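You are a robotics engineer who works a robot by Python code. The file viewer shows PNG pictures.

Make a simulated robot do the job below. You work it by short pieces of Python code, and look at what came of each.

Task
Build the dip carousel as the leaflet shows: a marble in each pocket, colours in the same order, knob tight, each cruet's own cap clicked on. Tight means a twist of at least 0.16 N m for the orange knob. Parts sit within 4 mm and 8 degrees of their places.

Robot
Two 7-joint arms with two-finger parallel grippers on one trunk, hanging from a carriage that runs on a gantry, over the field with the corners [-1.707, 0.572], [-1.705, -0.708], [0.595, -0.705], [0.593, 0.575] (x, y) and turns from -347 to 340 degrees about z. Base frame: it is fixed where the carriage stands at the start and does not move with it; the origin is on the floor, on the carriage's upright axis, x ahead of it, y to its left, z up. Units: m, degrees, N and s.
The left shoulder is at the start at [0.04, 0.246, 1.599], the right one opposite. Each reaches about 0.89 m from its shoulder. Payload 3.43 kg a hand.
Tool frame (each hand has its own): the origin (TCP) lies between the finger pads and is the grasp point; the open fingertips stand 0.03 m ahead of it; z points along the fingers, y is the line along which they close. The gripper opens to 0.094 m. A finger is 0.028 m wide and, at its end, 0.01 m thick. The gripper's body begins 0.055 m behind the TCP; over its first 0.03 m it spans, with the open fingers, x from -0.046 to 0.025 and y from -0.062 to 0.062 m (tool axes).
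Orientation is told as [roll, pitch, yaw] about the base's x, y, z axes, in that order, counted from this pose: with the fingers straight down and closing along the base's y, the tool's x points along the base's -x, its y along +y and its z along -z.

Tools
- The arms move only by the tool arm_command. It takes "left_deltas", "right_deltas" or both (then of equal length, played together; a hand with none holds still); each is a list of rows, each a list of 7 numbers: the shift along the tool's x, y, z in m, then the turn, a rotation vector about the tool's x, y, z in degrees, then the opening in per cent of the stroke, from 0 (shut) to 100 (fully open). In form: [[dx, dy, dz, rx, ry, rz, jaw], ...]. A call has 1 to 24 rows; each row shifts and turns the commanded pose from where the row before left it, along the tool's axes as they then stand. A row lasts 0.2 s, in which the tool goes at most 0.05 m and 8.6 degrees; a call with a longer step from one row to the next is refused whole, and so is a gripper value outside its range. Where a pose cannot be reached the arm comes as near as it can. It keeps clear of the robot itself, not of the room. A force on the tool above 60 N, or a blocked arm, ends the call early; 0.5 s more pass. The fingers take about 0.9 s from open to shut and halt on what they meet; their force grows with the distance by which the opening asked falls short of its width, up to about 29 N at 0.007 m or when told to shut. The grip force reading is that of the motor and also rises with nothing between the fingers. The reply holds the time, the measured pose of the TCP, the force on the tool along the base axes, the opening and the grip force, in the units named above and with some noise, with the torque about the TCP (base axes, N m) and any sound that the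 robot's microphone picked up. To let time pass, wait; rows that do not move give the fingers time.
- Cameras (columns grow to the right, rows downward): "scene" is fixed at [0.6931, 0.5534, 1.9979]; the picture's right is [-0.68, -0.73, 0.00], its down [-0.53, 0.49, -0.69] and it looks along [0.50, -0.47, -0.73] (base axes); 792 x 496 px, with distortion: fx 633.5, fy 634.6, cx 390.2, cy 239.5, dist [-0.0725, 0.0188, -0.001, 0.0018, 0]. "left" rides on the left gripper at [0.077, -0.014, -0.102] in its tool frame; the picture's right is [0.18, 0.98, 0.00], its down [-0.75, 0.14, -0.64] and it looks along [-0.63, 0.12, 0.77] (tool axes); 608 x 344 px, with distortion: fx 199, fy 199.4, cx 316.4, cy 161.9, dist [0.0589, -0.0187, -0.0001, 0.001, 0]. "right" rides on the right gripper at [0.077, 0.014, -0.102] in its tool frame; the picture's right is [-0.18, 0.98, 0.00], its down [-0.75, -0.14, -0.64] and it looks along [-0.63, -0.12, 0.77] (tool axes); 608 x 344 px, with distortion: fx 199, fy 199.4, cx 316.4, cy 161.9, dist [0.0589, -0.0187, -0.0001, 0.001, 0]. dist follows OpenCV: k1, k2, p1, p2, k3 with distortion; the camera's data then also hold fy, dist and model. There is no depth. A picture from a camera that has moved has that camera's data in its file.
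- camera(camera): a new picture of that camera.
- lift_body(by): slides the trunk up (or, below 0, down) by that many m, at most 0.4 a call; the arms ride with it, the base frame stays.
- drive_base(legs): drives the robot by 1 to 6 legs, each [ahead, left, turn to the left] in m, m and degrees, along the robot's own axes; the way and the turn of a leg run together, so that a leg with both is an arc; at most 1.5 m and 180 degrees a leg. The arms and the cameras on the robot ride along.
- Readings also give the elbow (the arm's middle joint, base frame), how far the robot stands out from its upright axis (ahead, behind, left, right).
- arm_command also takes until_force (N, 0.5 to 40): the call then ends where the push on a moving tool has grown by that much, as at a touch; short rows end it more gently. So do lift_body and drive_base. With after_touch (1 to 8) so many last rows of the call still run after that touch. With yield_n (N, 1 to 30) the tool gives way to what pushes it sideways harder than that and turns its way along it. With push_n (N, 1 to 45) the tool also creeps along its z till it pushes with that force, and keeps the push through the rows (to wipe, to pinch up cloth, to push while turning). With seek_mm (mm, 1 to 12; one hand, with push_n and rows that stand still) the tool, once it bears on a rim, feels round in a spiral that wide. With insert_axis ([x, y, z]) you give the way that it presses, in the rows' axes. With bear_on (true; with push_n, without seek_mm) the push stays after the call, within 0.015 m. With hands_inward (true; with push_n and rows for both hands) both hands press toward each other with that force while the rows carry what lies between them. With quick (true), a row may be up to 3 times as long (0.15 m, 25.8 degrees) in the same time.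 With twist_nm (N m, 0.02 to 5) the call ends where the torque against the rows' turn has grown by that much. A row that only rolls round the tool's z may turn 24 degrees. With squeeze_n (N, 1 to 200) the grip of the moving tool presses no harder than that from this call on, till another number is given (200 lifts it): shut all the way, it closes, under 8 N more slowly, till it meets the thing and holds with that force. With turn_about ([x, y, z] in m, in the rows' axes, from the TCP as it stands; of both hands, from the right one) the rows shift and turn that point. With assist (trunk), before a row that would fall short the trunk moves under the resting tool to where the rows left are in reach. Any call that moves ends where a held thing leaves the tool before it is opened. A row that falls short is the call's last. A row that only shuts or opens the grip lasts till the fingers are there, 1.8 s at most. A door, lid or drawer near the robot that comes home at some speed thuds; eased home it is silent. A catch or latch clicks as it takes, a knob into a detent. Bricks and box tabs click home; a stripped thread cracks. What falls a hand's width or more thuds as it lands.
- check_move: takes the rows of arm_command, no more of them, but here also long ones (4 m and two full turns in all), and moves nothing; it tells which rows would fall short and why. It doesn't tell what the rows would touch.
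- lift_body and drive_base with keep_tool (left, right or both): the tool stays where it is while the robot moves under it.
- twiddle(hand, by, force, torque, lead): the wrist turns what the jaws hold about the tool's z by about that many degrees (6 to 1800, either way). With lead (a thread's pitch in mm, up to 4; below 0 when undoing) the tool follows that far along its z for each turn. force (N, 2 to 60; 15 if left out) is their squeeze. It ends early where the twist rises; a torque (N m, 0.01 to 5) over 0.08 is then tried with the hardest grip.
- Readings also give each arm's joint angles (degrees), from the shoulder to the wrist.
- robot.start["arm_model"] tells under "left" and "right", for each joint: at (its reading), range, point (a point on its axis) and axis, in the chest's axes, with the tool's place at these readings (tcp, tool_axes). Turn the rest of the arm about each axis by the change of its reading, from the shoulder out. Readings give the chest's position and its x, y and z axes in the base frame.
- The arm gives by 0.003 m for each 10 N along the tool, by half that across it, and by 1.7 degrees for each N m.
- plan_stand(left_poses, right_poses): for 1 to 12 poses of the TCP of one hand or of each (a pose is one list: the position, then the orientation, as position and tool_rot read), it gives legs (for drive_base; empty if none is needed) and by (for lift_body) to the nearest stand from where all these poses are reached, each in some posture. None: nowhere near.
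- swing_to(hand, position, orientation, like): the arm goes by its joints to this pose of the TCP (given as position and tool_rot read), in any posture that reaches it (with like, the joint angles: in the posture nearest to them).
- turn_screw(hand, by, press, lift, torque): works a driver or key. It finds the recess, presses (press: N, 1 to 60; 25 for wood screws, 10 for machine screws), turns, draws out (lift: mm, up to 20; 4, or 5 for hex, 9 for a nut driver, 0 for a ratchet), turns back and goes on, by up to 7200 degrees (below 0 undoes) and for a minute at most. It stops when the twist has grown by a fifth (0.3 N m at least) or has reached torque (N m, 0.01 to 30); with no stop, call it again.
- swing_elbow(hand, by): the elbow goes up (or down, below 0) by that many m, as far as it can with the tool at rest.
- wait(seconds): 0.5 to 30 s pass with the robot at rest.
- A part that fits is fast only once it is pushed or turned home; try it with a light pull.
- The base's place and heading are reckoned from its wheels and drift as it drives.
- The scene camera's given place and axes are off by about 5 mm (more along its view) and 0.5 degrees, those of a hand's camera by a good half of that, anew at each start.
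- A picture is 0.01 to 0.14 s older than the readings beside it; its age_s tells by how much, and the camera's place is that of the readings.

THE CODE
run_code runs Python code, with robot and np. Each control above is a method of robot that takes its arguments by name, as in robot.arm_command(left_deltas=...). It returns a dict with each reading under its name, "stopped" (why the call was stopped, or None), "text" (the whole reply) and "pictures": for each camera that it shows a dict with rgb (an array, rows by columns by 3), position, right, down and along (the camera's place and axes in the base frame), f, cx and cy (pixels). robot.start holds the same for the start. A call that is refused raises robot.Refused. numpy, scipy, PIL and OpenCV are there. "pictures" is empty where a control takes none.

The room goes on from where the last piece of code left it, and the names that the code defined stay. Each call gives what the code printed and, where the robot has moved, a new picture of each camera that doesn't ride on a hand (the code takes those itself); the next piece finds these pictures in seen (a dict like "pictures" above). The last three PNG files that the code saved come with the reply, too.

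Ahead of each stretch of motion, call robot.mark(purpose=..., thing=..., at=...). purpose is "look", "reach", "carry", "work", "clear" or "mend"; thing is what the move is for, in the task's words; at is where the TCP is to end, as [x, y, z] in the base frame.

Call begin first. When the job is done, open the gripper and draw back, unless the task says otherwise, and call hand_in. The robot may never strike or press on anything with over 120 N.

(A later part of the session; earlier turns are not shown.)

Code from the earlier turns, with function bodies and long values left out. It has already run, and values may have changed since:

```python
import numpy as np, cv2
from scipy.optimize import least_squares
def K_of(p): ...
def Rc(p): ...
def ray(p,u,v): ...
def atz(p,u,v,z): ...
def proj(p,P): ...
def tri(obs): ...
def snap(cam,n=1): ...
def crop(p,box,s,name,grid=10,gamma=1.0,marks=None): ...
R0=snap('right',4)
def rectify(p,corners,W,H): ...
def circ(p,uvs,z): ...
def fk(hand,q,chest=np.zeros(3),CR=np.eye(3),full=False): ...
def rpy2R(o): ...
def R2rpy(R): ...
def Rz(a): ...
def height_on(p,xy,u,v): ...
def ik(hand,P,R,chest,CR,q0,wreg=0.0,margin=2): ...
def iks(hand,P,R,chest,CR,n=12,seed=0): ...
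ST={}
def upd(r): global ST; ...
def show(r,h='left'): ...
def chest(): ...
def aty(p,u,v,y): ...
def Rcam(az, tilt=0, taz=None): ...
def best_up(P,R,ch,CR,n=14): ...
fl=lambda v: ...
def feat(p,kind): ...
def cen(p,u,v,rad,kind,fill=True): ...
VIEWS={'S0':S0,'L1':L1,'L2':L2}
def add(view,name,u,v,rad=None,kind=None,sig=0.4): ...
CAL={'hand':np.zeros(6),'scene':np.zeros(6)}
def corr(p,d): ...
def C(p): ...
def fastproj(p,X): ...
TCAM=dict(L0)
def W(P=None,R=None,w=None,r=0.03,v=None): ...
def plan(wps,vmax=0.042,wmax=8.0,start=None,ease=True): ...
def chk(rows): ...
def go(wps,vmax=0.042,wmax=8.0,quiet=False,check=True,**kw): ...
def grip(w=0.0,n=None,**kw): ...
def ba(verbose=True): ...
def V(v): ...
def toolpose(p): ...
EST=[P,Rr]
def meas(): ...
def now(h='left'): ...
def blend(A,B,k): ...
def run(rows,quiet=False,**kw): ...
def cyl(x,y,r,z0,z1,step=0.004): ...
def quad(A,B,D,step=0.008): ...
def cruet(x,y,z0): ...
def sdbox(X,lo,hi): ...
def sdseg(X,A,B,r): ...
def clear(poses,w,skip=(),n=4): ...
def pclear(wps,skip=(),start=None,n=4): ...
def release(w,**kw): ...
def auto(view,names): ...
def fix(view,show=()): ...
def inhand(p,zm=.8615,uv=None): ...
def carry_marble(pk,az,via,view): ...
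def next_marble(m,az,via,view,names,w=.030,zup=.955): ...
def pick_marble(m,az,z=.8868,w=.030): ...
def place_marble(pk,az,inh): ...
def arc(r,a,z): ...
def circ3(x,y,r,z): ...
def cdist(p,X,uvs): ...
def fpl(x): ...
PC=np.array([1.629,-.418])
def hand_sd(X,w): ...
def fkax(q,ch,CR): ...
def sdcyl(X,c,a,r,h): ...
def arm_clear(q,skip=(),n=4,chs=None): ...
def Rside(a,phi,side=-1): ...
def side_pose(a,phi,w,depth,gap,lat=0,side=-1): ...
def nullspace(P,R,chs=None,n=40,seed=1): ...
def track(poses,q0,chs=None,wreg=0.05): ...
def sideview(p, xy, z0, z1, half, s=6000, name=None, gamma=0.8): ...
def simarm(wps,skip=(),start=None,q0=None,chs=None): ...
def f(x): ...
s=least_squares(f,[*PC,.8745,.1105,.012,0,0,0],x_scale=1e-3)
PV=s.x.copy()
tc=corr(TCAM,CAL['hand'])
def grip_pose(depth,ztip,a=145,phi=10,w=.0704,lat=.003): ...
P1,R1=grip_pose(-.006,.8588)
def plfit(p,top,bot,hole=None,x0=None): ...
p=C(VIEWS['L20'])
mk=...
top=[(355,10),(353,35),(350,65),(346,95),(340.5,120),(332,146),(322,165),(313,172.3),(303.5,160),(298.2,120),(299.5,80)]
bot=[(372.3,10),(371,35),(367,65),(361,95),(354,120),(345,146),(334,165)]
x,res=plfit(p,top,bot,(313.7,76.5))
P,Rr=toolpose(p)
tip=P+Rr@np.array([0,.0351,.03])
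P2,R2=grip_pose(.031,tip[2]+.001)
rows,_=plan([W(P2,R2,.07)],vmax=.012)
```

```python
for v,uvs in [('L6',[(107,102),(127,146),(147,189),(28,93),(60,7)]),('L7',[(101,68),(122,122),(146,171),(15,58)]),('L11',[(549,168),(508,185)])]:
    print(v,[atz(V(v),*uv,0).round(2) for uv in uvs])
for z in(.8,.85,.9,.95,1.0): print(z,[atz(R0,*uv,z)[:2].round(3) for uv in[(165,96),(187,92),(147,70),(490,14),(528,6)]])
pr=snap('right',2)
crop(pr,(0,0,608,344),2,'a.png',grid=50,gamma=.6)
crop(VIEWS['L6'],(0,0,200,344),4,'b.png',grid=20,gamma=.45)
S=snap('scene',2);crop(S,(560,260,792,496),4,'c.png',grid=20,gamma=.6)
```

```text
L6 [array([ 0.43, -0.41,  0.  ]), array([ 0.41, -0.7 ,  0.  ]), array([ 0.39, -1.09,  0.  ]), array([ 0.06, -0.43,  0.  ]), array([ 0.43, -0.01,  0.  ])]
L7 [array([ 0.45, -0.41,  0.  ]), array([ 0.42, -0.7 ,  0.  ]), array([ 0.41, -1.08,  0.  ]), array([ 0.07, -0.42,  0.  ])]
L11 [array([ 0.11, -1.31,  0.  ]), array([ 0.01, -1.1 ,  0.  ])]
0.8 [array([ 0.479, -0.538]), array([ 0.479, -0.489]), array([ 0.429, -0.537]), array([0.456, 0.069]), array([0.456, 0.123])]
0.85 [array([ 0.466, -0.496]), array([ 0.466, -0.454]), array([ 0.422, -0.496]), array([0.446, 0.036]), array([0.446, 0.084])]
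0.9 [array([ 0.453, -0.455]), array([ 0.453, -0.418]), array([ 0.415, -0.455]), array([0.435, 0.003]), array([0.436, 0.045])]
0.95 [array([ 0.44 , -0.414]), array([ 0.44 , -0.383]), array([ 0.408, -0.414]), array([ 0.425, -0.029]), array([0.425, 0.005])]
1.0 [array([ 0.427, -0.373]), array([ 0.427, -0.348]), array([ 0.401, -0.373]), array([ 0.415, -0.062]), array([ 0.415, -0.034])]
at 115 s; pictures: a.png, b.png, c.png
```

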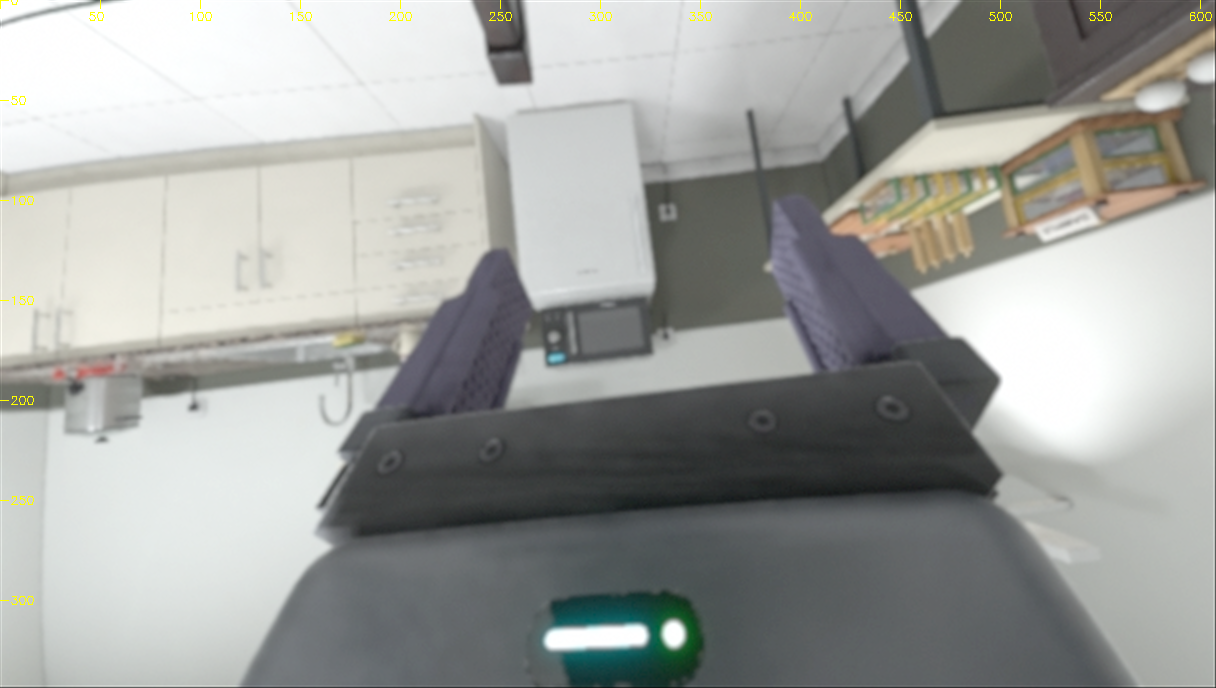

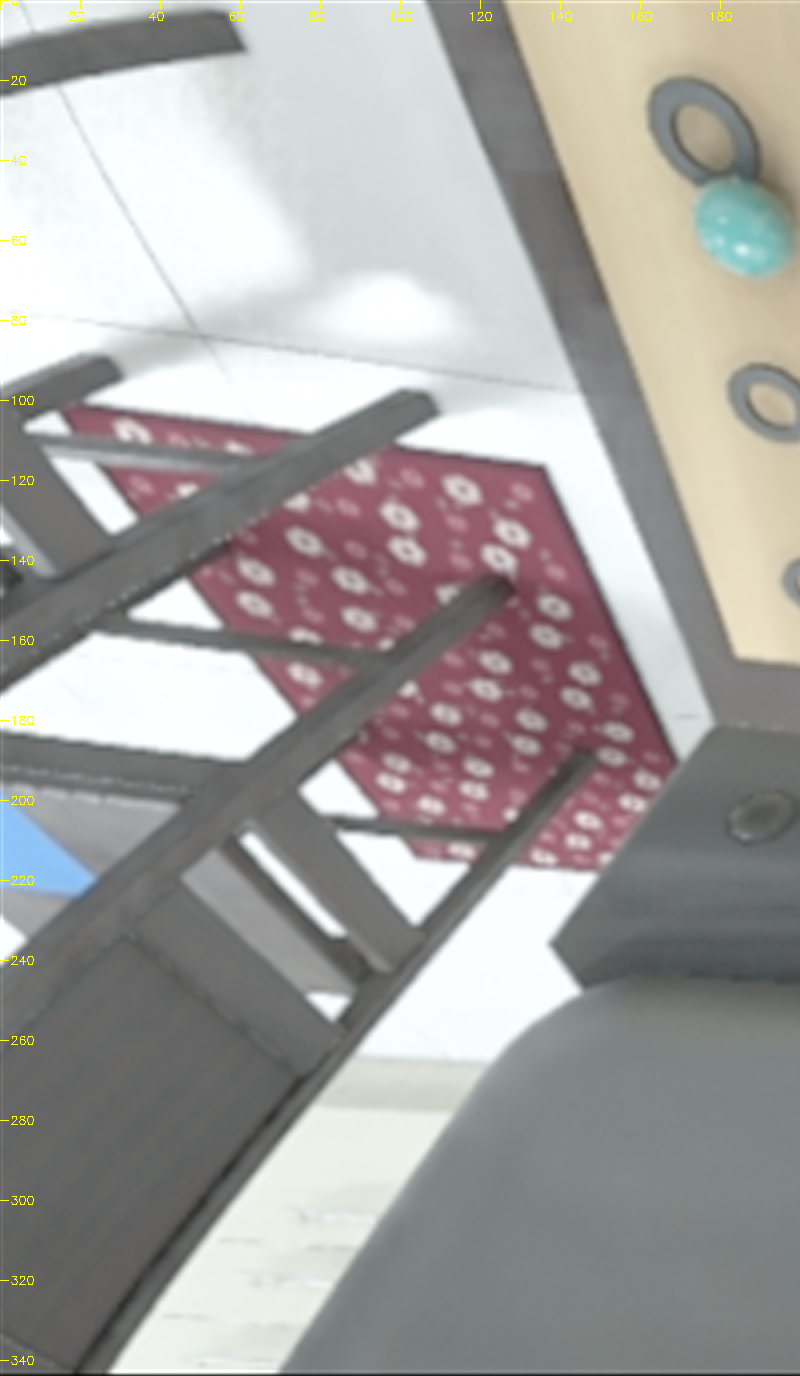

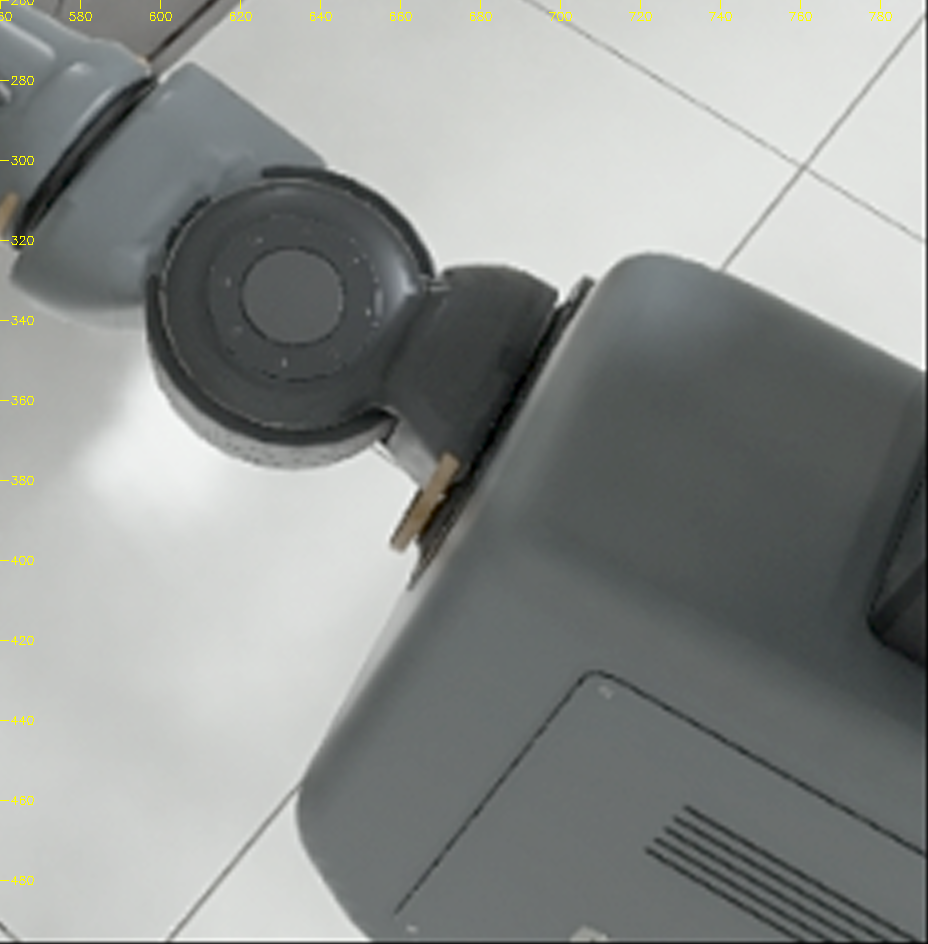

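```python
A=V('S0'); B=dict(A); B['position']=A['position']+np.array([0,0,1.5988-1.1968])
X,res=tri([(A,743.5,297),(B,634,463)]); print(X,res, 'chest frame',chest()[1].T@(X-np.array([.5955,-.0808,1.5988])))
ch,CR=chest()
for uv in [(743.5,297),(750,320),(765,342),(785,358)]:
    d=CR.T@ray(A,*uv); o=CR.T@(A['position']-np.array([.5955,-.0808,1.5988]))
    print(uv,[(o+d*(x-o[0])/d[0]).round(3) for x in(-.08,-.05,0.)])
print(ST['right_elbow'],ST['right_position'],ST['stands out'])
```

```text
[0.7394 0.0225 1.4903] [array([0.1, 0.1]), array([-0.1, -0.1])] chest frame [-0.0794  0.1583 -0.1086]
(743.5, 297) [array([-0.08 ,  0.158, -0.108]), array([-0.05 ,  0.156, -0.137]), array([ 0.   ,  0.152, -0.185])]
(750, 320) [array([-0.08 ,  0.141, -0.133]), array([-0.05 ,  0.138, -0.164]), array([ 0.   ,  0.133, -0.214])]
(765, 342) [array([-0.08 ,  0.118, -0.153]), array([-0.05 ,  0.113, -0.184]), array([ 0.   ,  0.105, -0.236])]
(785, 358) [array([-0.08 ,  0.093, -0.16 ]), array([-0.05 ,  0.087, -0.192]), array([ 0.   ,  0.077, -0.245])]
[0.4109, -0.4857, 1.1213] [0.4726, -0.876, 1.2245] [0.799, 0.094, 0.907, 0.308]
at 115 s; pictures: none, as the robot has not moved
```

```python
P,Rr=now()
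go([W(P+[0,0,.005])],quiet=True)
r=upd(robot.lift_body(by=-0.05,keep_tool='left',until_force=10)); show(r)
VIEWS['L21']=snap('left',4);p=C(VIEWS['L21'])
def edge_pts(p,X,n=14,rng=5,pol=0,vmin=4,vmax=166):
    # search along the normal of the projected curve for the strongest edge
    g=cv2.GaussianBlur(p['rgb'].astype(np.float32).mean(2),(0,0),.6); U=fastproj(p,X); out=[]
    idx=[i for i in range(1,len(U)-1) if vmin<U[i,1]<vmax and 2<U[i,0]<605]
    for i in [idx[int(k)] for k in np.linspace(0,len(idx)-1,n)]:
        t=U[i+1]-U[i-1];t/=np.linalg.norm(t);nn=np.array([t[1],-t[0]]); nn=nn if nn[0]>0 else -nn; s=np.arange(-rng,rng,.1); Q=(U[i]+s[:,None]*nn).astype(np.float32)
        v=cv2.remap(g,Q[None,:,0],Q[None,:,1],cv2.INTER_CUBIC)[0]; d=np.gradient(cv2.GaussianBlur(v[None],(0,0),3)[0]); d=np.abs(d) if pol==0 else d*pol
        out.append(tuple(Q[np.argmax(d)].astype(float)))
    return out
mk=np.vstack([fastproj(p,circ3(*PV[:2],.1102,PV[2])[::6]),fastproj(p,circ3(*PV[:2],.1102,PV[2]-.0118)[::6]),fastproj(p,PV[:3])])
crop(VIEWS['L21'],(240,0,440,220),6,'a.png',grid=10,marks=mk,gamma=.55)
print(toolpose(p)[0],now()[0])
```

```text
t 119.4 stop None P [1.5184, -0.339, 0.9065] rot [-80.4, -0.1, 55.0] F [0.9, 1.2, -0.3] T [0.04, 0.01, -0.01] w 0.0704 ff 0.1 q [-37.4, 108.8, -37.5, 75.9, 32.9, -38.4, -131.5] chest [0.5941, -0.0796, 1.1521]
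[ 1.5191 -0.3391  0.9056] [ 1.5187 -0.3382  0.9045]
at 119 s; pictures: scene, a.png
```

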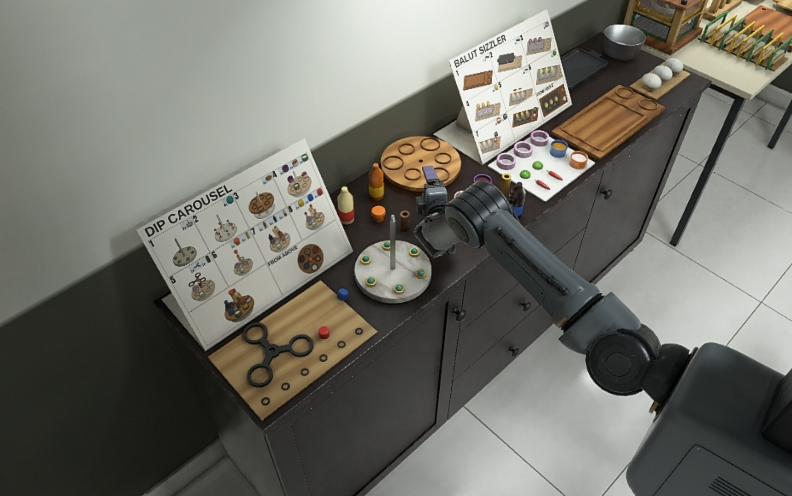

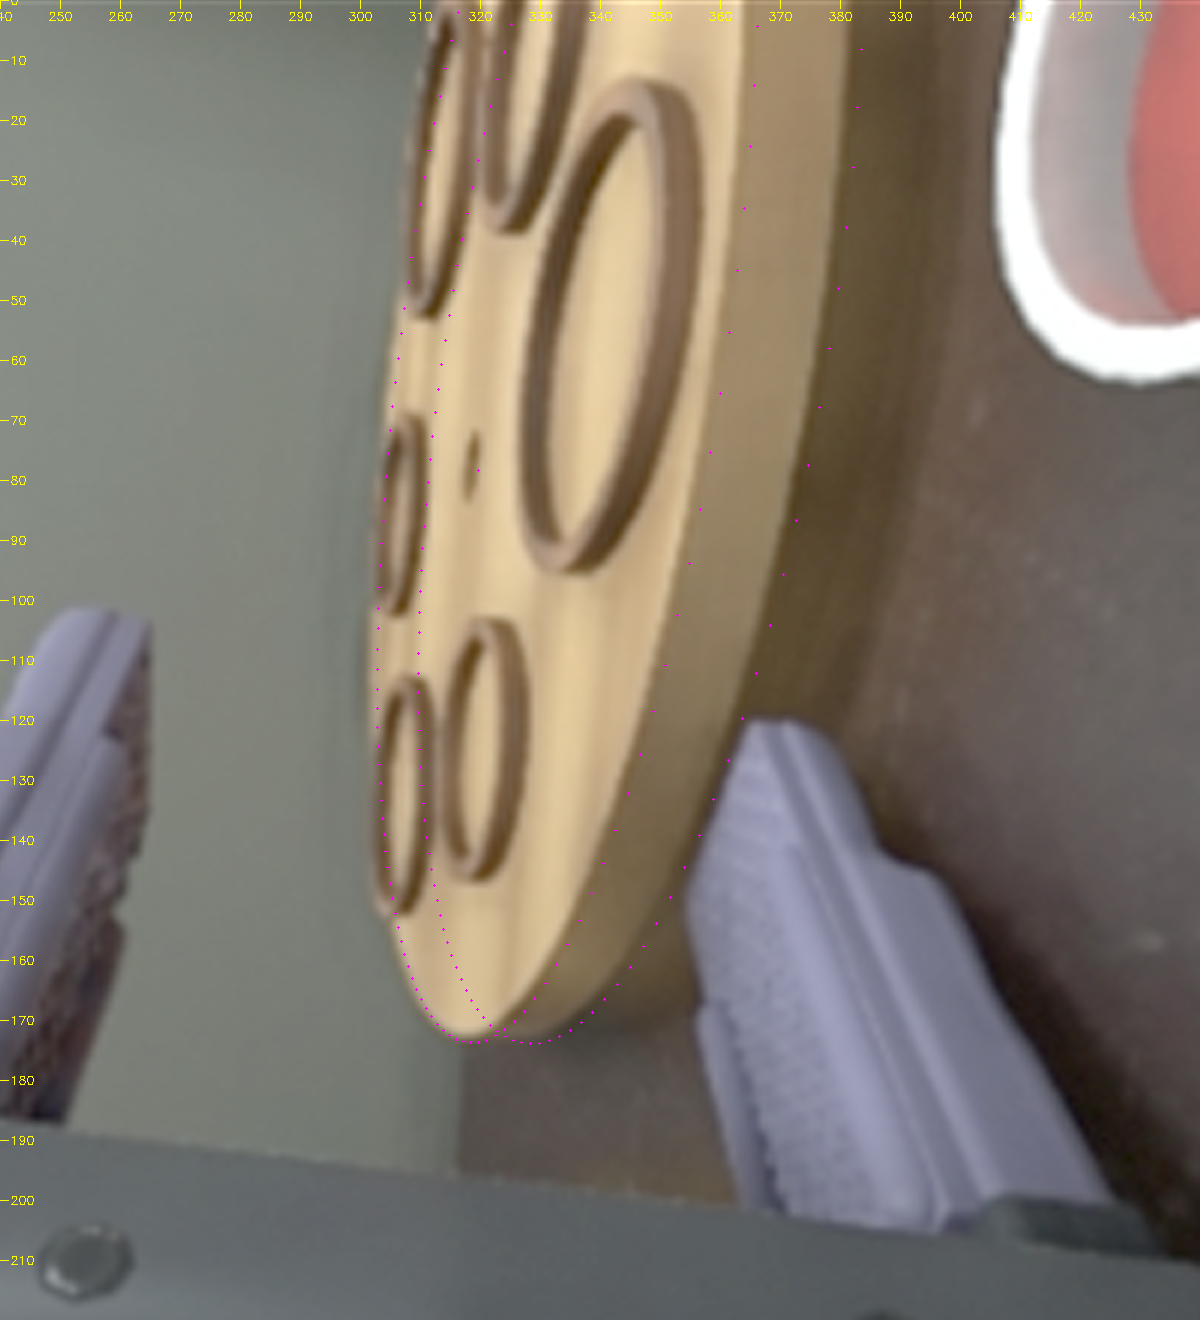

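```python
def plauto(p,x0):
    x=np.array(x0[:3])
    for it in range(2):
        d=p['position'][:2]-x[:2]; a0=np.arctan2(d[1],d[0]); 
        def arcp(z,da0,da1): 
            a=a0+np.radians(np.linspace(da0,da1,200)); return np.c_[x[0]+.1102*np.cos(a),x[1]+.1102*np.sin(a),np.full(200,z)]
        top=edge_pts(p,arcp(x[2],20,-50),10,4,-1); bot=edge_pts(p,arcp(x[2]-.0118,20,-12),5,4,-1); far=edge_pts(p,arcp(x[2],-85,-120),4,4,1,vmax=200)
        x,res=plfit(p,top+far,bot,None,x)
    return x,res
top=[(363.5,10),(361.5,35),(358,65),(353,95),(347.5,120),(339,146),(328,165),(318,173),(307,160),(301.8,120),(303.5,80)]
bot=[(381.3,10),(379,35),(375,65),(368.5,95),(361.5,120),(352,146),(340,165)]
x,res=plfit(p,top,bot,(318.6,77.7)); print(x,res)
P,Rr=toolpose(p); tip=P+Rr@np.array([0,.0351,.03]); print('tip',tip,'radial',np.linalg.norm(tip[:2]-x[:2]),'below underside',x[2]-.0118-tip[2],'centre in tool',Rr.T@(x-P),R2rpy(Rr))
PV[:3]=x; EST[:]=[P,Rr]
zt=x[2]-.0118-.0044
P1,R1=grip_pose(-.003,zt);P2,R2=grip_pose(.016,zt)
r=go([W(P1,R1,.0704,r=.002),W(P2,R2)],vmax=.01,until_force=4)
VIEWS['L22']=snap('left',4);p=C(VIEWS['L22'])
mk=np.vstack([fastproj(p,circ3(*PV[:2],.1102,PV[2])[::6]),fastproj(p,circ3(*PV[:2],.1102,PV[2]-.0118)[::6]),fastproj(p,PV[:3])])
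crop(VIEWS['L22'],(240,0,440,220),6,'a.png',grid=10,marks=mk,gamma=.55)
print(toolpose(p)[0],P2)
```

```text
[ 1.6319 -0.4207  0.8777] [-0.4 -0.5 -0.1  0.4  1.   1.  -0.2 -0.2 -0.   0.4  0.1 -0.  -0.3 -0.  -0.2 -0.1  0.4 -0.2  0.2  0.3]
tip [ 1.5386 -0.3527  0.866 ] radial 0.11546960265311415 below underside -0.00014971099248051178 centre in tool [0.0023 0.0044 0.1419] [-80.4332   0.0809  55.0654]
t 121.0 stop None P [1.5348, -0.3501, 0.8997] rot [-79.8, -0.2, 54.9] F [-0.3, 0.1, 0.1] T [-0.01, -0.03, -0.03] w 0.0704 ff 0.1 q [-42.2, 105.0, -27.7, 69.8, 29.5, -33.5, -133.5] chest [0.5941, -0.0796, 1.1521]
  >> ["left joints allow a turn about the tool's z of: [80.0, -320.0]"]
   est [ 1.5369 -0.3505  0.9004] reading-expected mm [-0.9  1.  -3.1]
[ 1.5358 -0.3509  0.8997] [ 1.5372 -0.3508  0.9014]
at 121 s; pictures: scene, a.png
```

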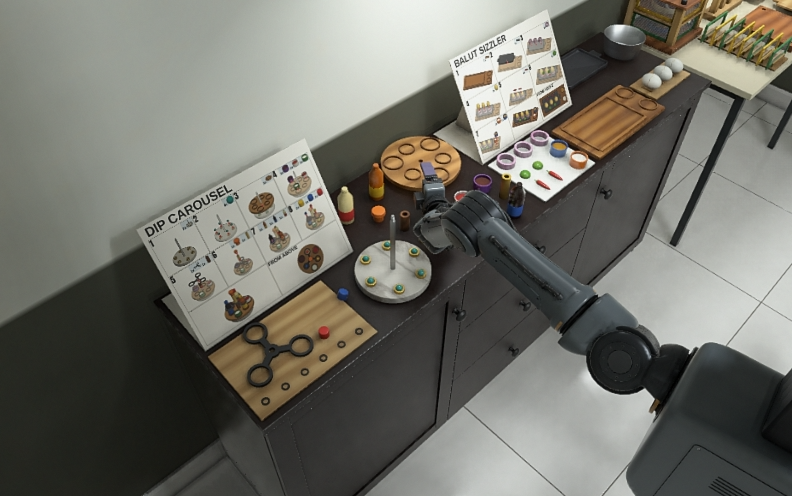

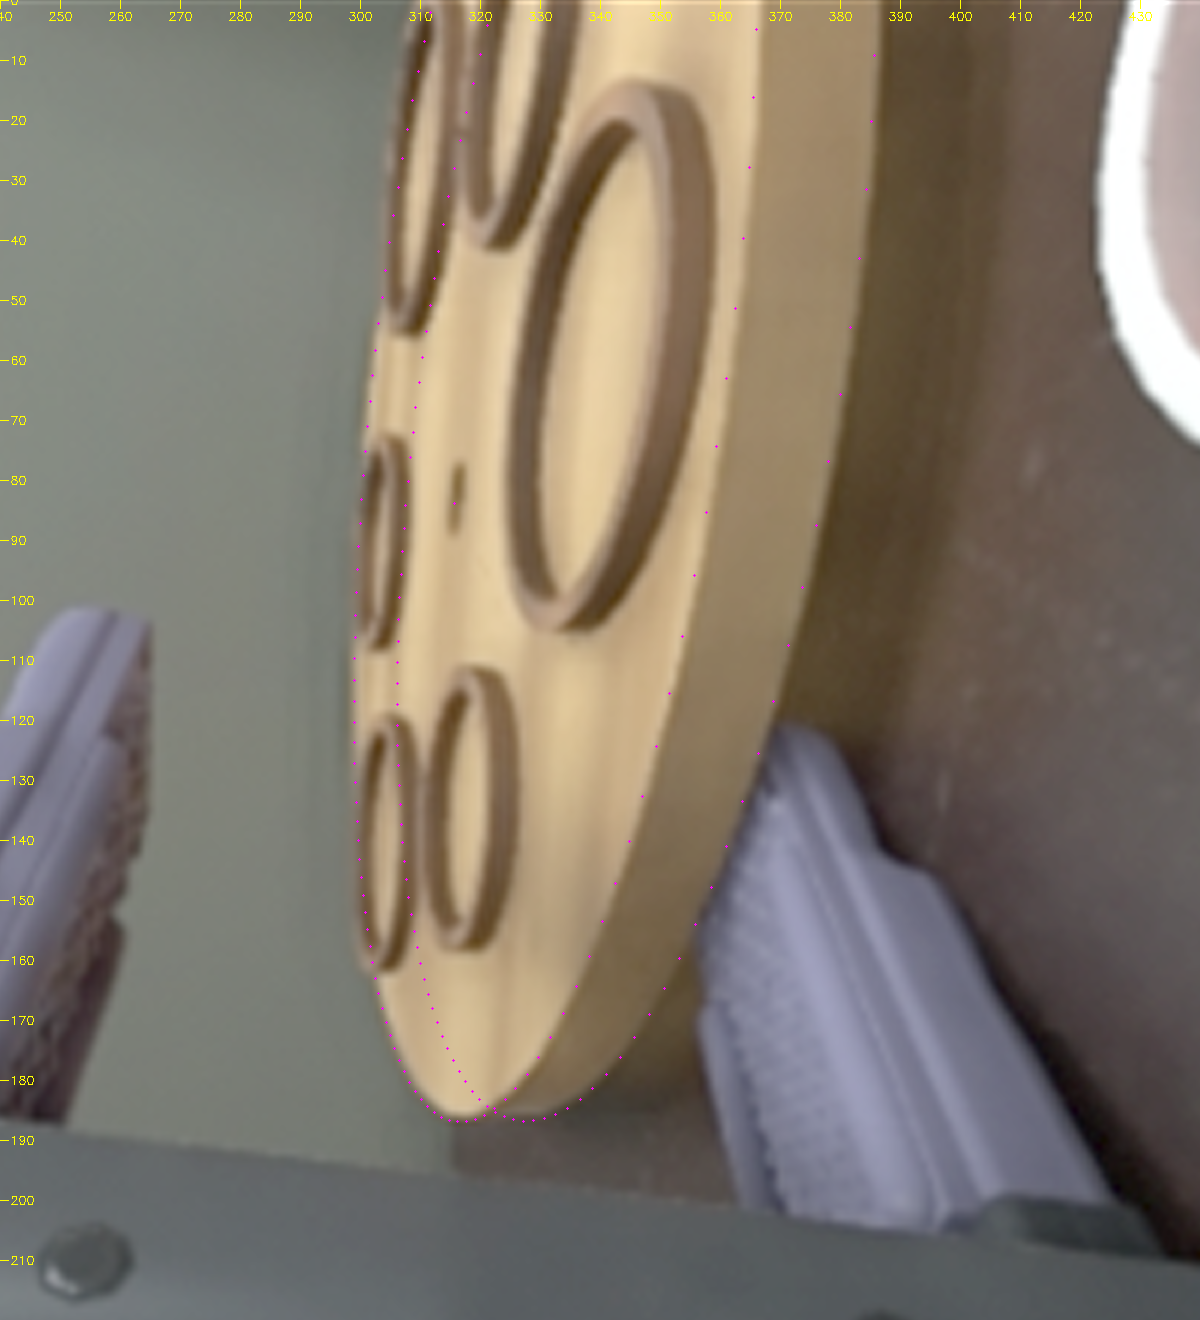

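```python
P,Rr=now(); u=np.array([np.cos(np.radians(145)),np.sin(np.radians(145)),0])
r=go([W(P-u*.0165)],vmax=.01,until_force=4)
VIEWS['L23']=snap('left',4);p=C(VIEWS['L23'])
mk=np.vstack([fastproj(p,circ3(*PV[:2],.1102,PV[2])[::6]),fastproj(p,circ3(*PV[:2],.1102,PV[2]-.0118)[::6]),fastproj(p,PV[:3])])
crop(VIEWS['L23'],(240,0,440,220),6,'a.png',grid=10,marks=mk,gamma=.55)
P,Rr=toolpose(p); tip=P+Rr@np.array([0,.0351,.03]); print('tip',tip,'radial',np.linalg.norm(tip[:2]-PV[:2]),'centre in tool',Rr.T@(PV[:3]-P),R2rpy(Rr))
```

```text
t 122.4 stop stopped in row 3 (left hand): the force on the tool changed by as much as was asked; the commanded pose now lies on the row's line, as far along as the tool got P [1.5476, -0.3601, 0.9007] rot [-79.8, -0.2, 54.9] F [-0.4, -0.7, 1.1] T [-0.01, -0.02, -0.03] w 0.0704 ff 0.1 q [-47.3, 103.2, -19.6, 66.0, 27.7, -30.8, -134.8] chest [0.594, -0.0796, 1.1521]
  >> ["left joints allow a turn about the tool's z of: [70.0, -320.0]", "stopped in row 3 (left hand): the force on the tool changed by as much as was asked; the commanded pose now lies on the row's line, as far along as the tool got"]
   est [ 1.5491 -0.3598  0.8993] reading-expected mm [-1.4  0.2 -1.1]
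tip [ 1.5656 -0.3712  0.8591] radial 0.08272953874230572 centre in tool [0.0027 0.0023 0.1081] [-79.9006   0.0711  55.045 ]
at 122 s; pictures: scene, a.png
```

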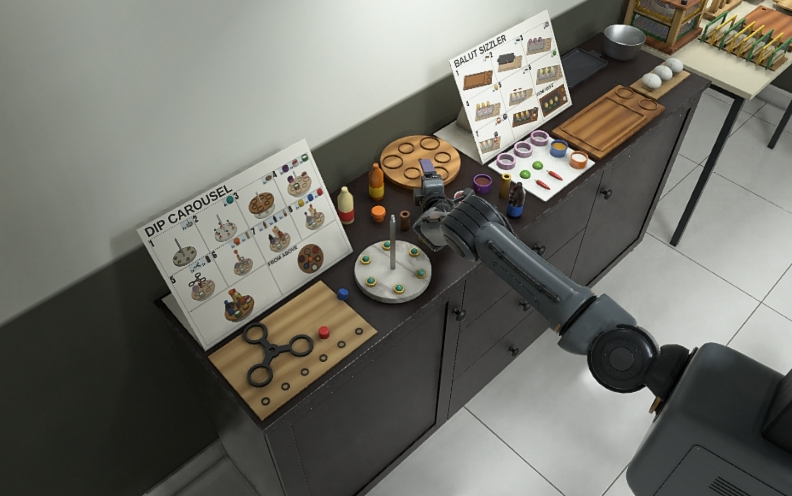

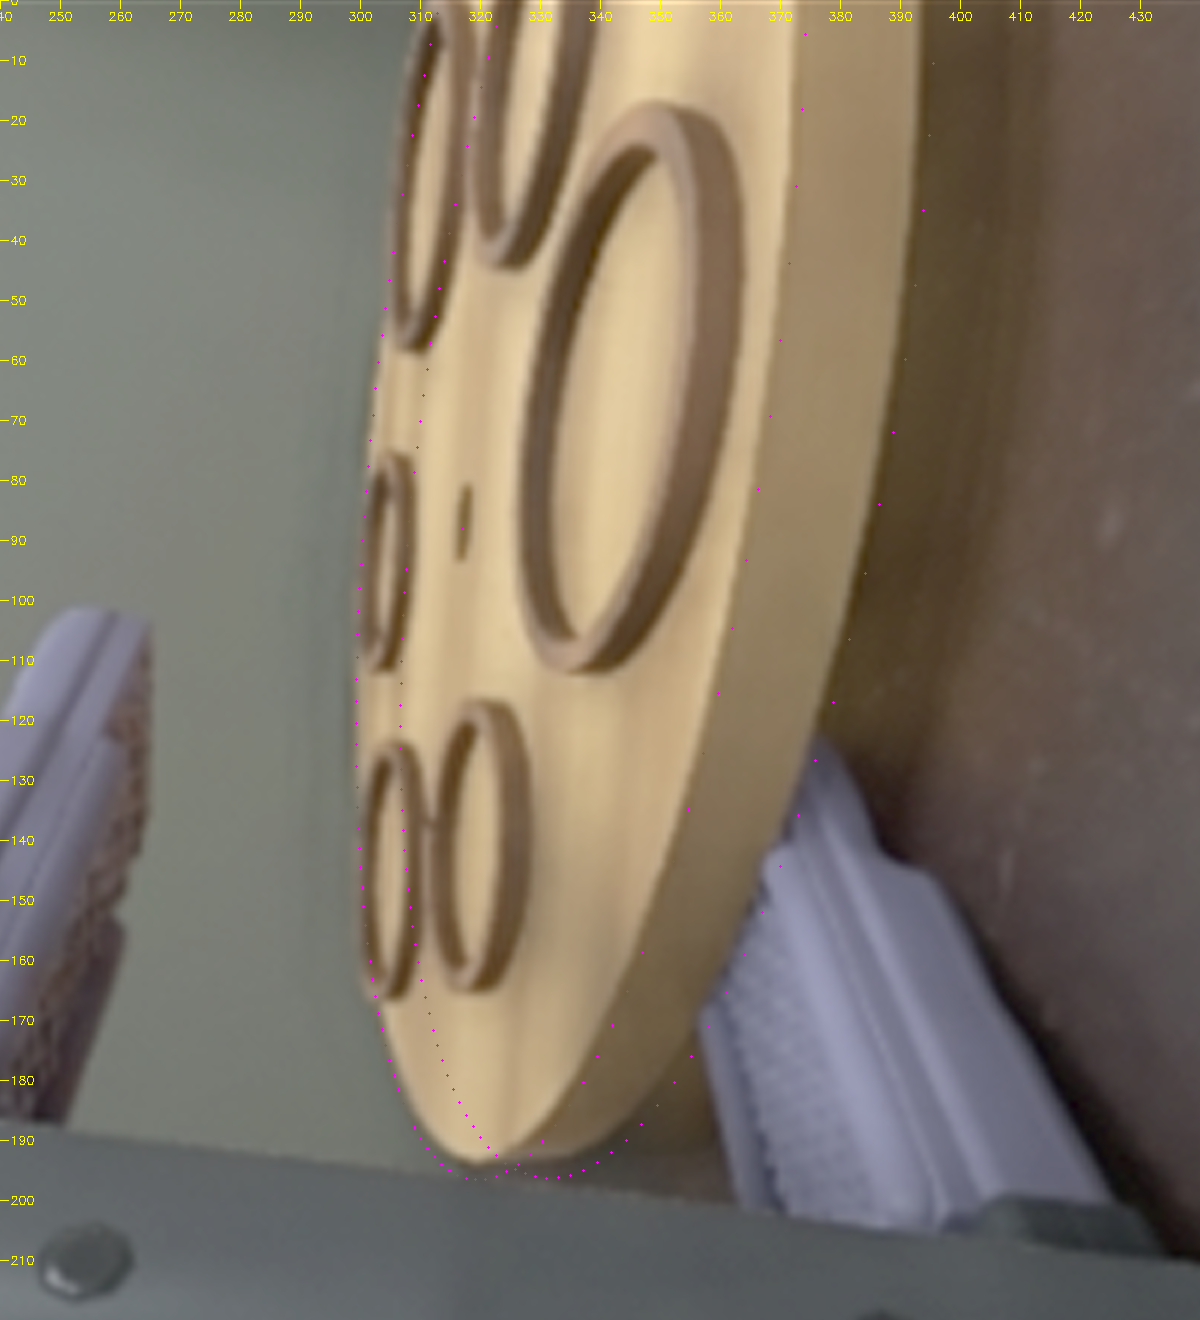

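```python
top=[(372.3,10),(371,35),(368,65),(363,95),(358,120),(350,150),(338,175),(320,193.5),(304,172),(299.5,120),(301.5,80)]
bot=[(393.3,10),(391.5,35),(388.5,65),(382.5,95),(376,120),(366,150),(352,178)]
x,res=plfit(p,top,bot,(317.3,87)); print(x,res, x-PV[:3])
rim=np.r_[x[:2]+u[:2]*.1102,x[2]-.0118]; print('rim lower edge in tool',Rr.T@(rim-P),'centre in tool',Rr.T@(x-P))
tc=corr(TCAM,CAL['hand'])
for nm,uv in [('pad edge',(368,141.5)),('pad edge2',(372.5,140.5))]:
    d=ray(tc,*uv);o=tc['position']; X=o+d*(.013-o[0])/d[0]; print(nm,X)
```

```text
[ 1.6352 -0.4224  0.8766] [-0.6 -0.2  0.2  0.2  0.6  1.2 -0.3 -0.4  0.5  0.2 -0.  -0.4 -0.5  0.3  0.  -0.1  0.1  0.4  0.2  0.4] [ 0.0034 -0.0017 -0.0011]
rim lower edge in tool [0.002  0.0337 0.0056] centre in tool [0.0021 0.0028 0.112 ]
pad edge [0.013  0.032  0.0037]
pad edge2 [0.013  0.0353 0.0056]
at 122 s; pictures: none, as the robot has not moved
```

```python
robot.mark(purpose='reach',thing='platter',at=fl(now()[0]))
P,Rr=now()
rows,_=plan([W(P+u*.005+[0,0,.004],Rside(145,9),.014)],vmax=.0012,ease=False)
print(len(rows))
r=run(rows,squeeze_n=200)
r=grip(0)
VIEWS['L24']=snap('left',3)
crop(VIEWS['L24'],(240,0,440,220),6,'a.png',grid=10,gamma=.55)
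S=snap('scene',3);crop(S,(350,110,500,260),7,'b.png',grid=10,gamma=.7)
```

```text
6
t 123.8 stop None P [1.5415, -0.3561, 0.9045] rot [-81.0, 0.2, 55.0] F [0.0, -0.5, -0.8] T [0.03, 0.09, 0.01] w 0.0141 ff 1.4 q [-44.6, 103.6, -23.1, 67.6, 29.4, -32.5, -134.9] chest [0.594, -0.0796, 1.1521]
  >> ["left joints allow a turn about the tool's z of: [70.0, -320.0]"]
   est [ 1.5444 -0.3566  0.9032] reading-expected mm [-2.   1.1 -0.2]
t 126.1 stop None P [1.5414, -0.3552, 0.9057] rot [-80.4, 0.0, 55.0] F [0.7, 0.8, 0.0] T [0.23, 0.31, 0.01] w 0.0118 ff 28.2 q [-43.3, 104.2, -24.7, 68.0, 28.8, -32.3, -134.2] chest [0.5937, -0.0794, 1.1521]
  >> ["left joints allow a turn about the tool's z of: [80.0, -320.0]"]
   est [ 1.544  -0.3561  0.9036] reading-expected mm [-1.5  1.7  1.1]
at 126 s; pictures: scene, a.png, b.png
```

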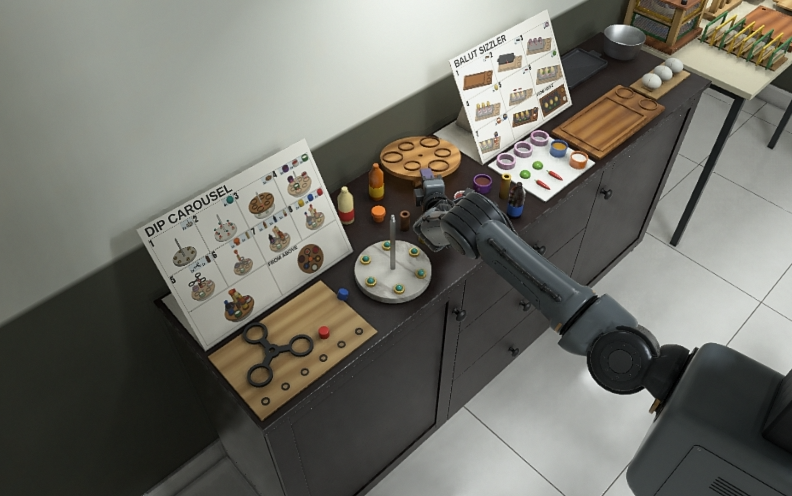

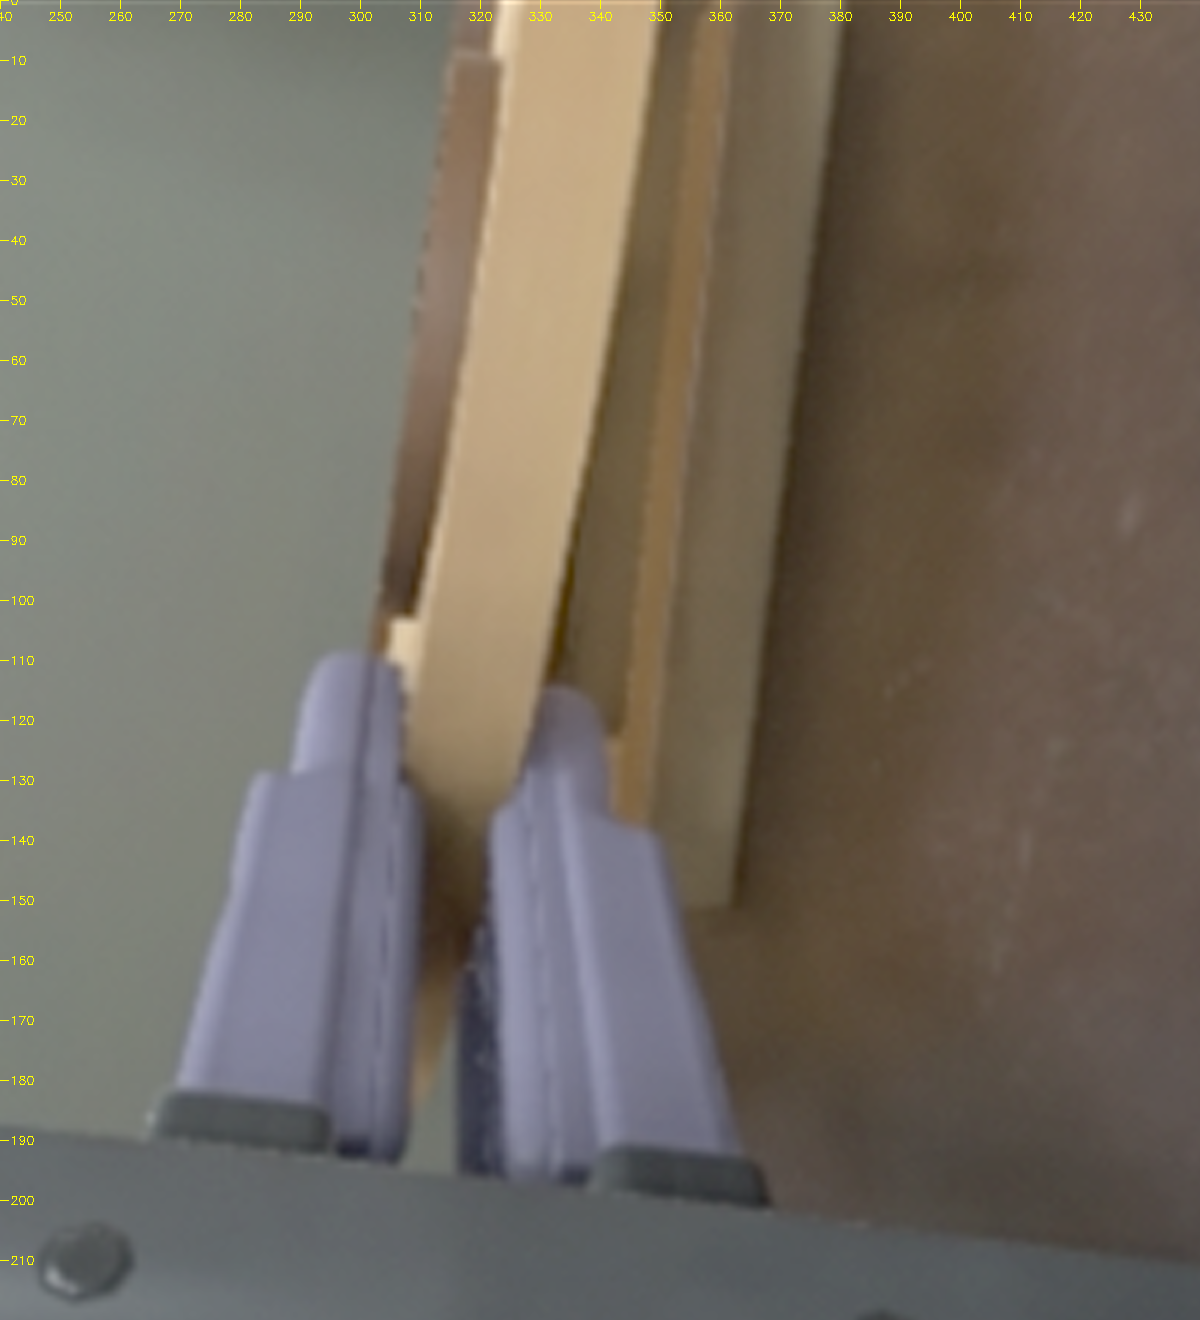

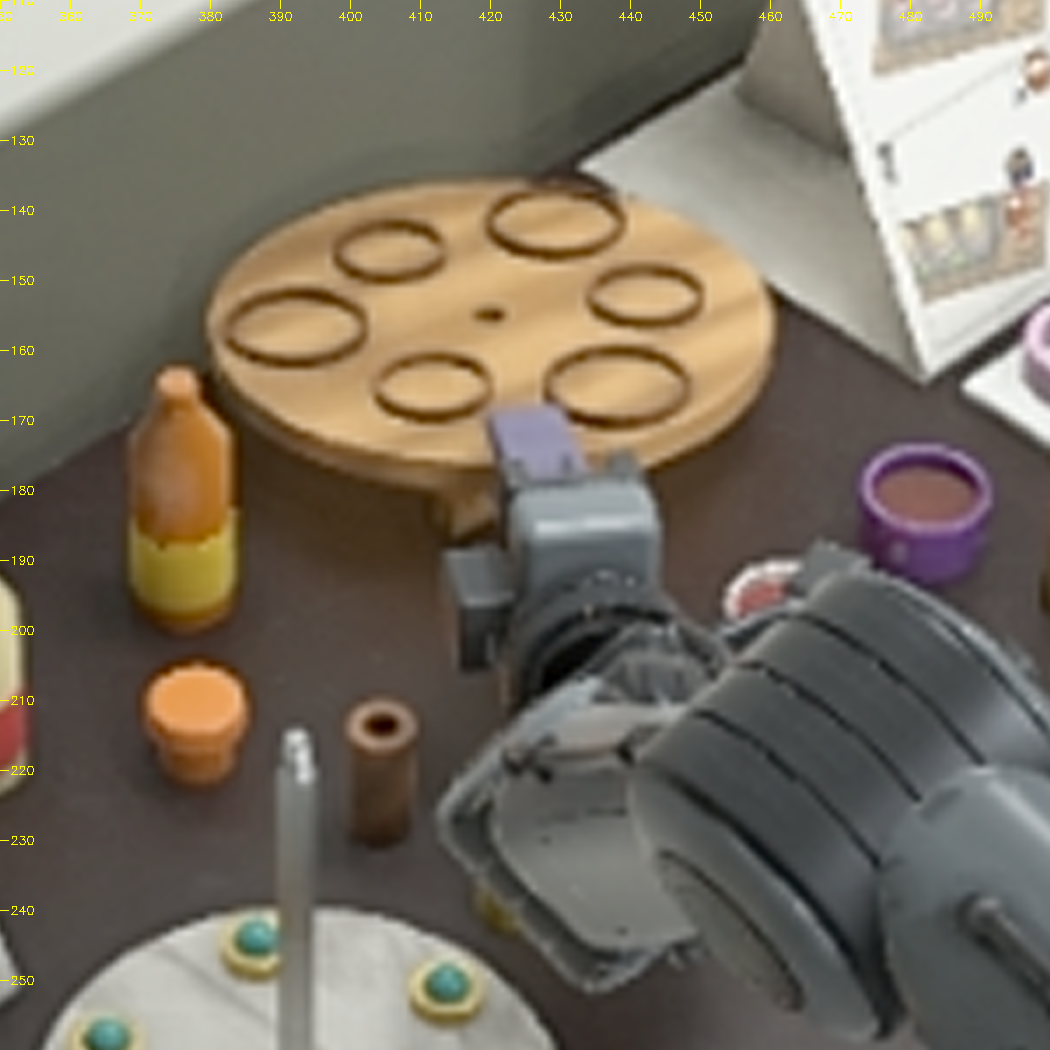

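```python
robot.mark(purpose='carry',thing='platter',at=[1.29,-0.104,0.891])
P,Rr=now()
rows,_=plan([W(P+u*.012+[0,0,.025],Rside(145,0))],vmax=.008,wmax=2.2)
rows+= [[0,0,0,0,0,0,0]]*3
r=run(rows)
VIEWS['L25']=snap('left',3)
crop(VIEWS['L25'],(240,0,440,220),6,'a.png',grid=10,gamma=.55)
VIEWS['S3']=S=snap('scene',4);crop(S,(350,110,500,260),7,'b.png',grid=10,gamma=.7)
```

```text
t 128.0 stop None P [1.531, -0.3487, 0.9301] rot [-90.2, -0.1, 55.0] F [-0.9, 0.0, -3.5] T [0.23, 0.29, -0.02] w 0.0118 ff 29.3 q [-44.7, 103.8, -26.7, 69.4, 41.0, -41.1, -139.9] chest [0.5937, -0.0794, 1.1521]
  >> ["left joints allow a turn about the tool's z of: [80.0, -330.0]"]
   est [ 1.5336 -0.349   0.9286] reading-expected mm [-1.6  0.8  0.1]
at 128 s; pictures: scene, a.png, b.png
```

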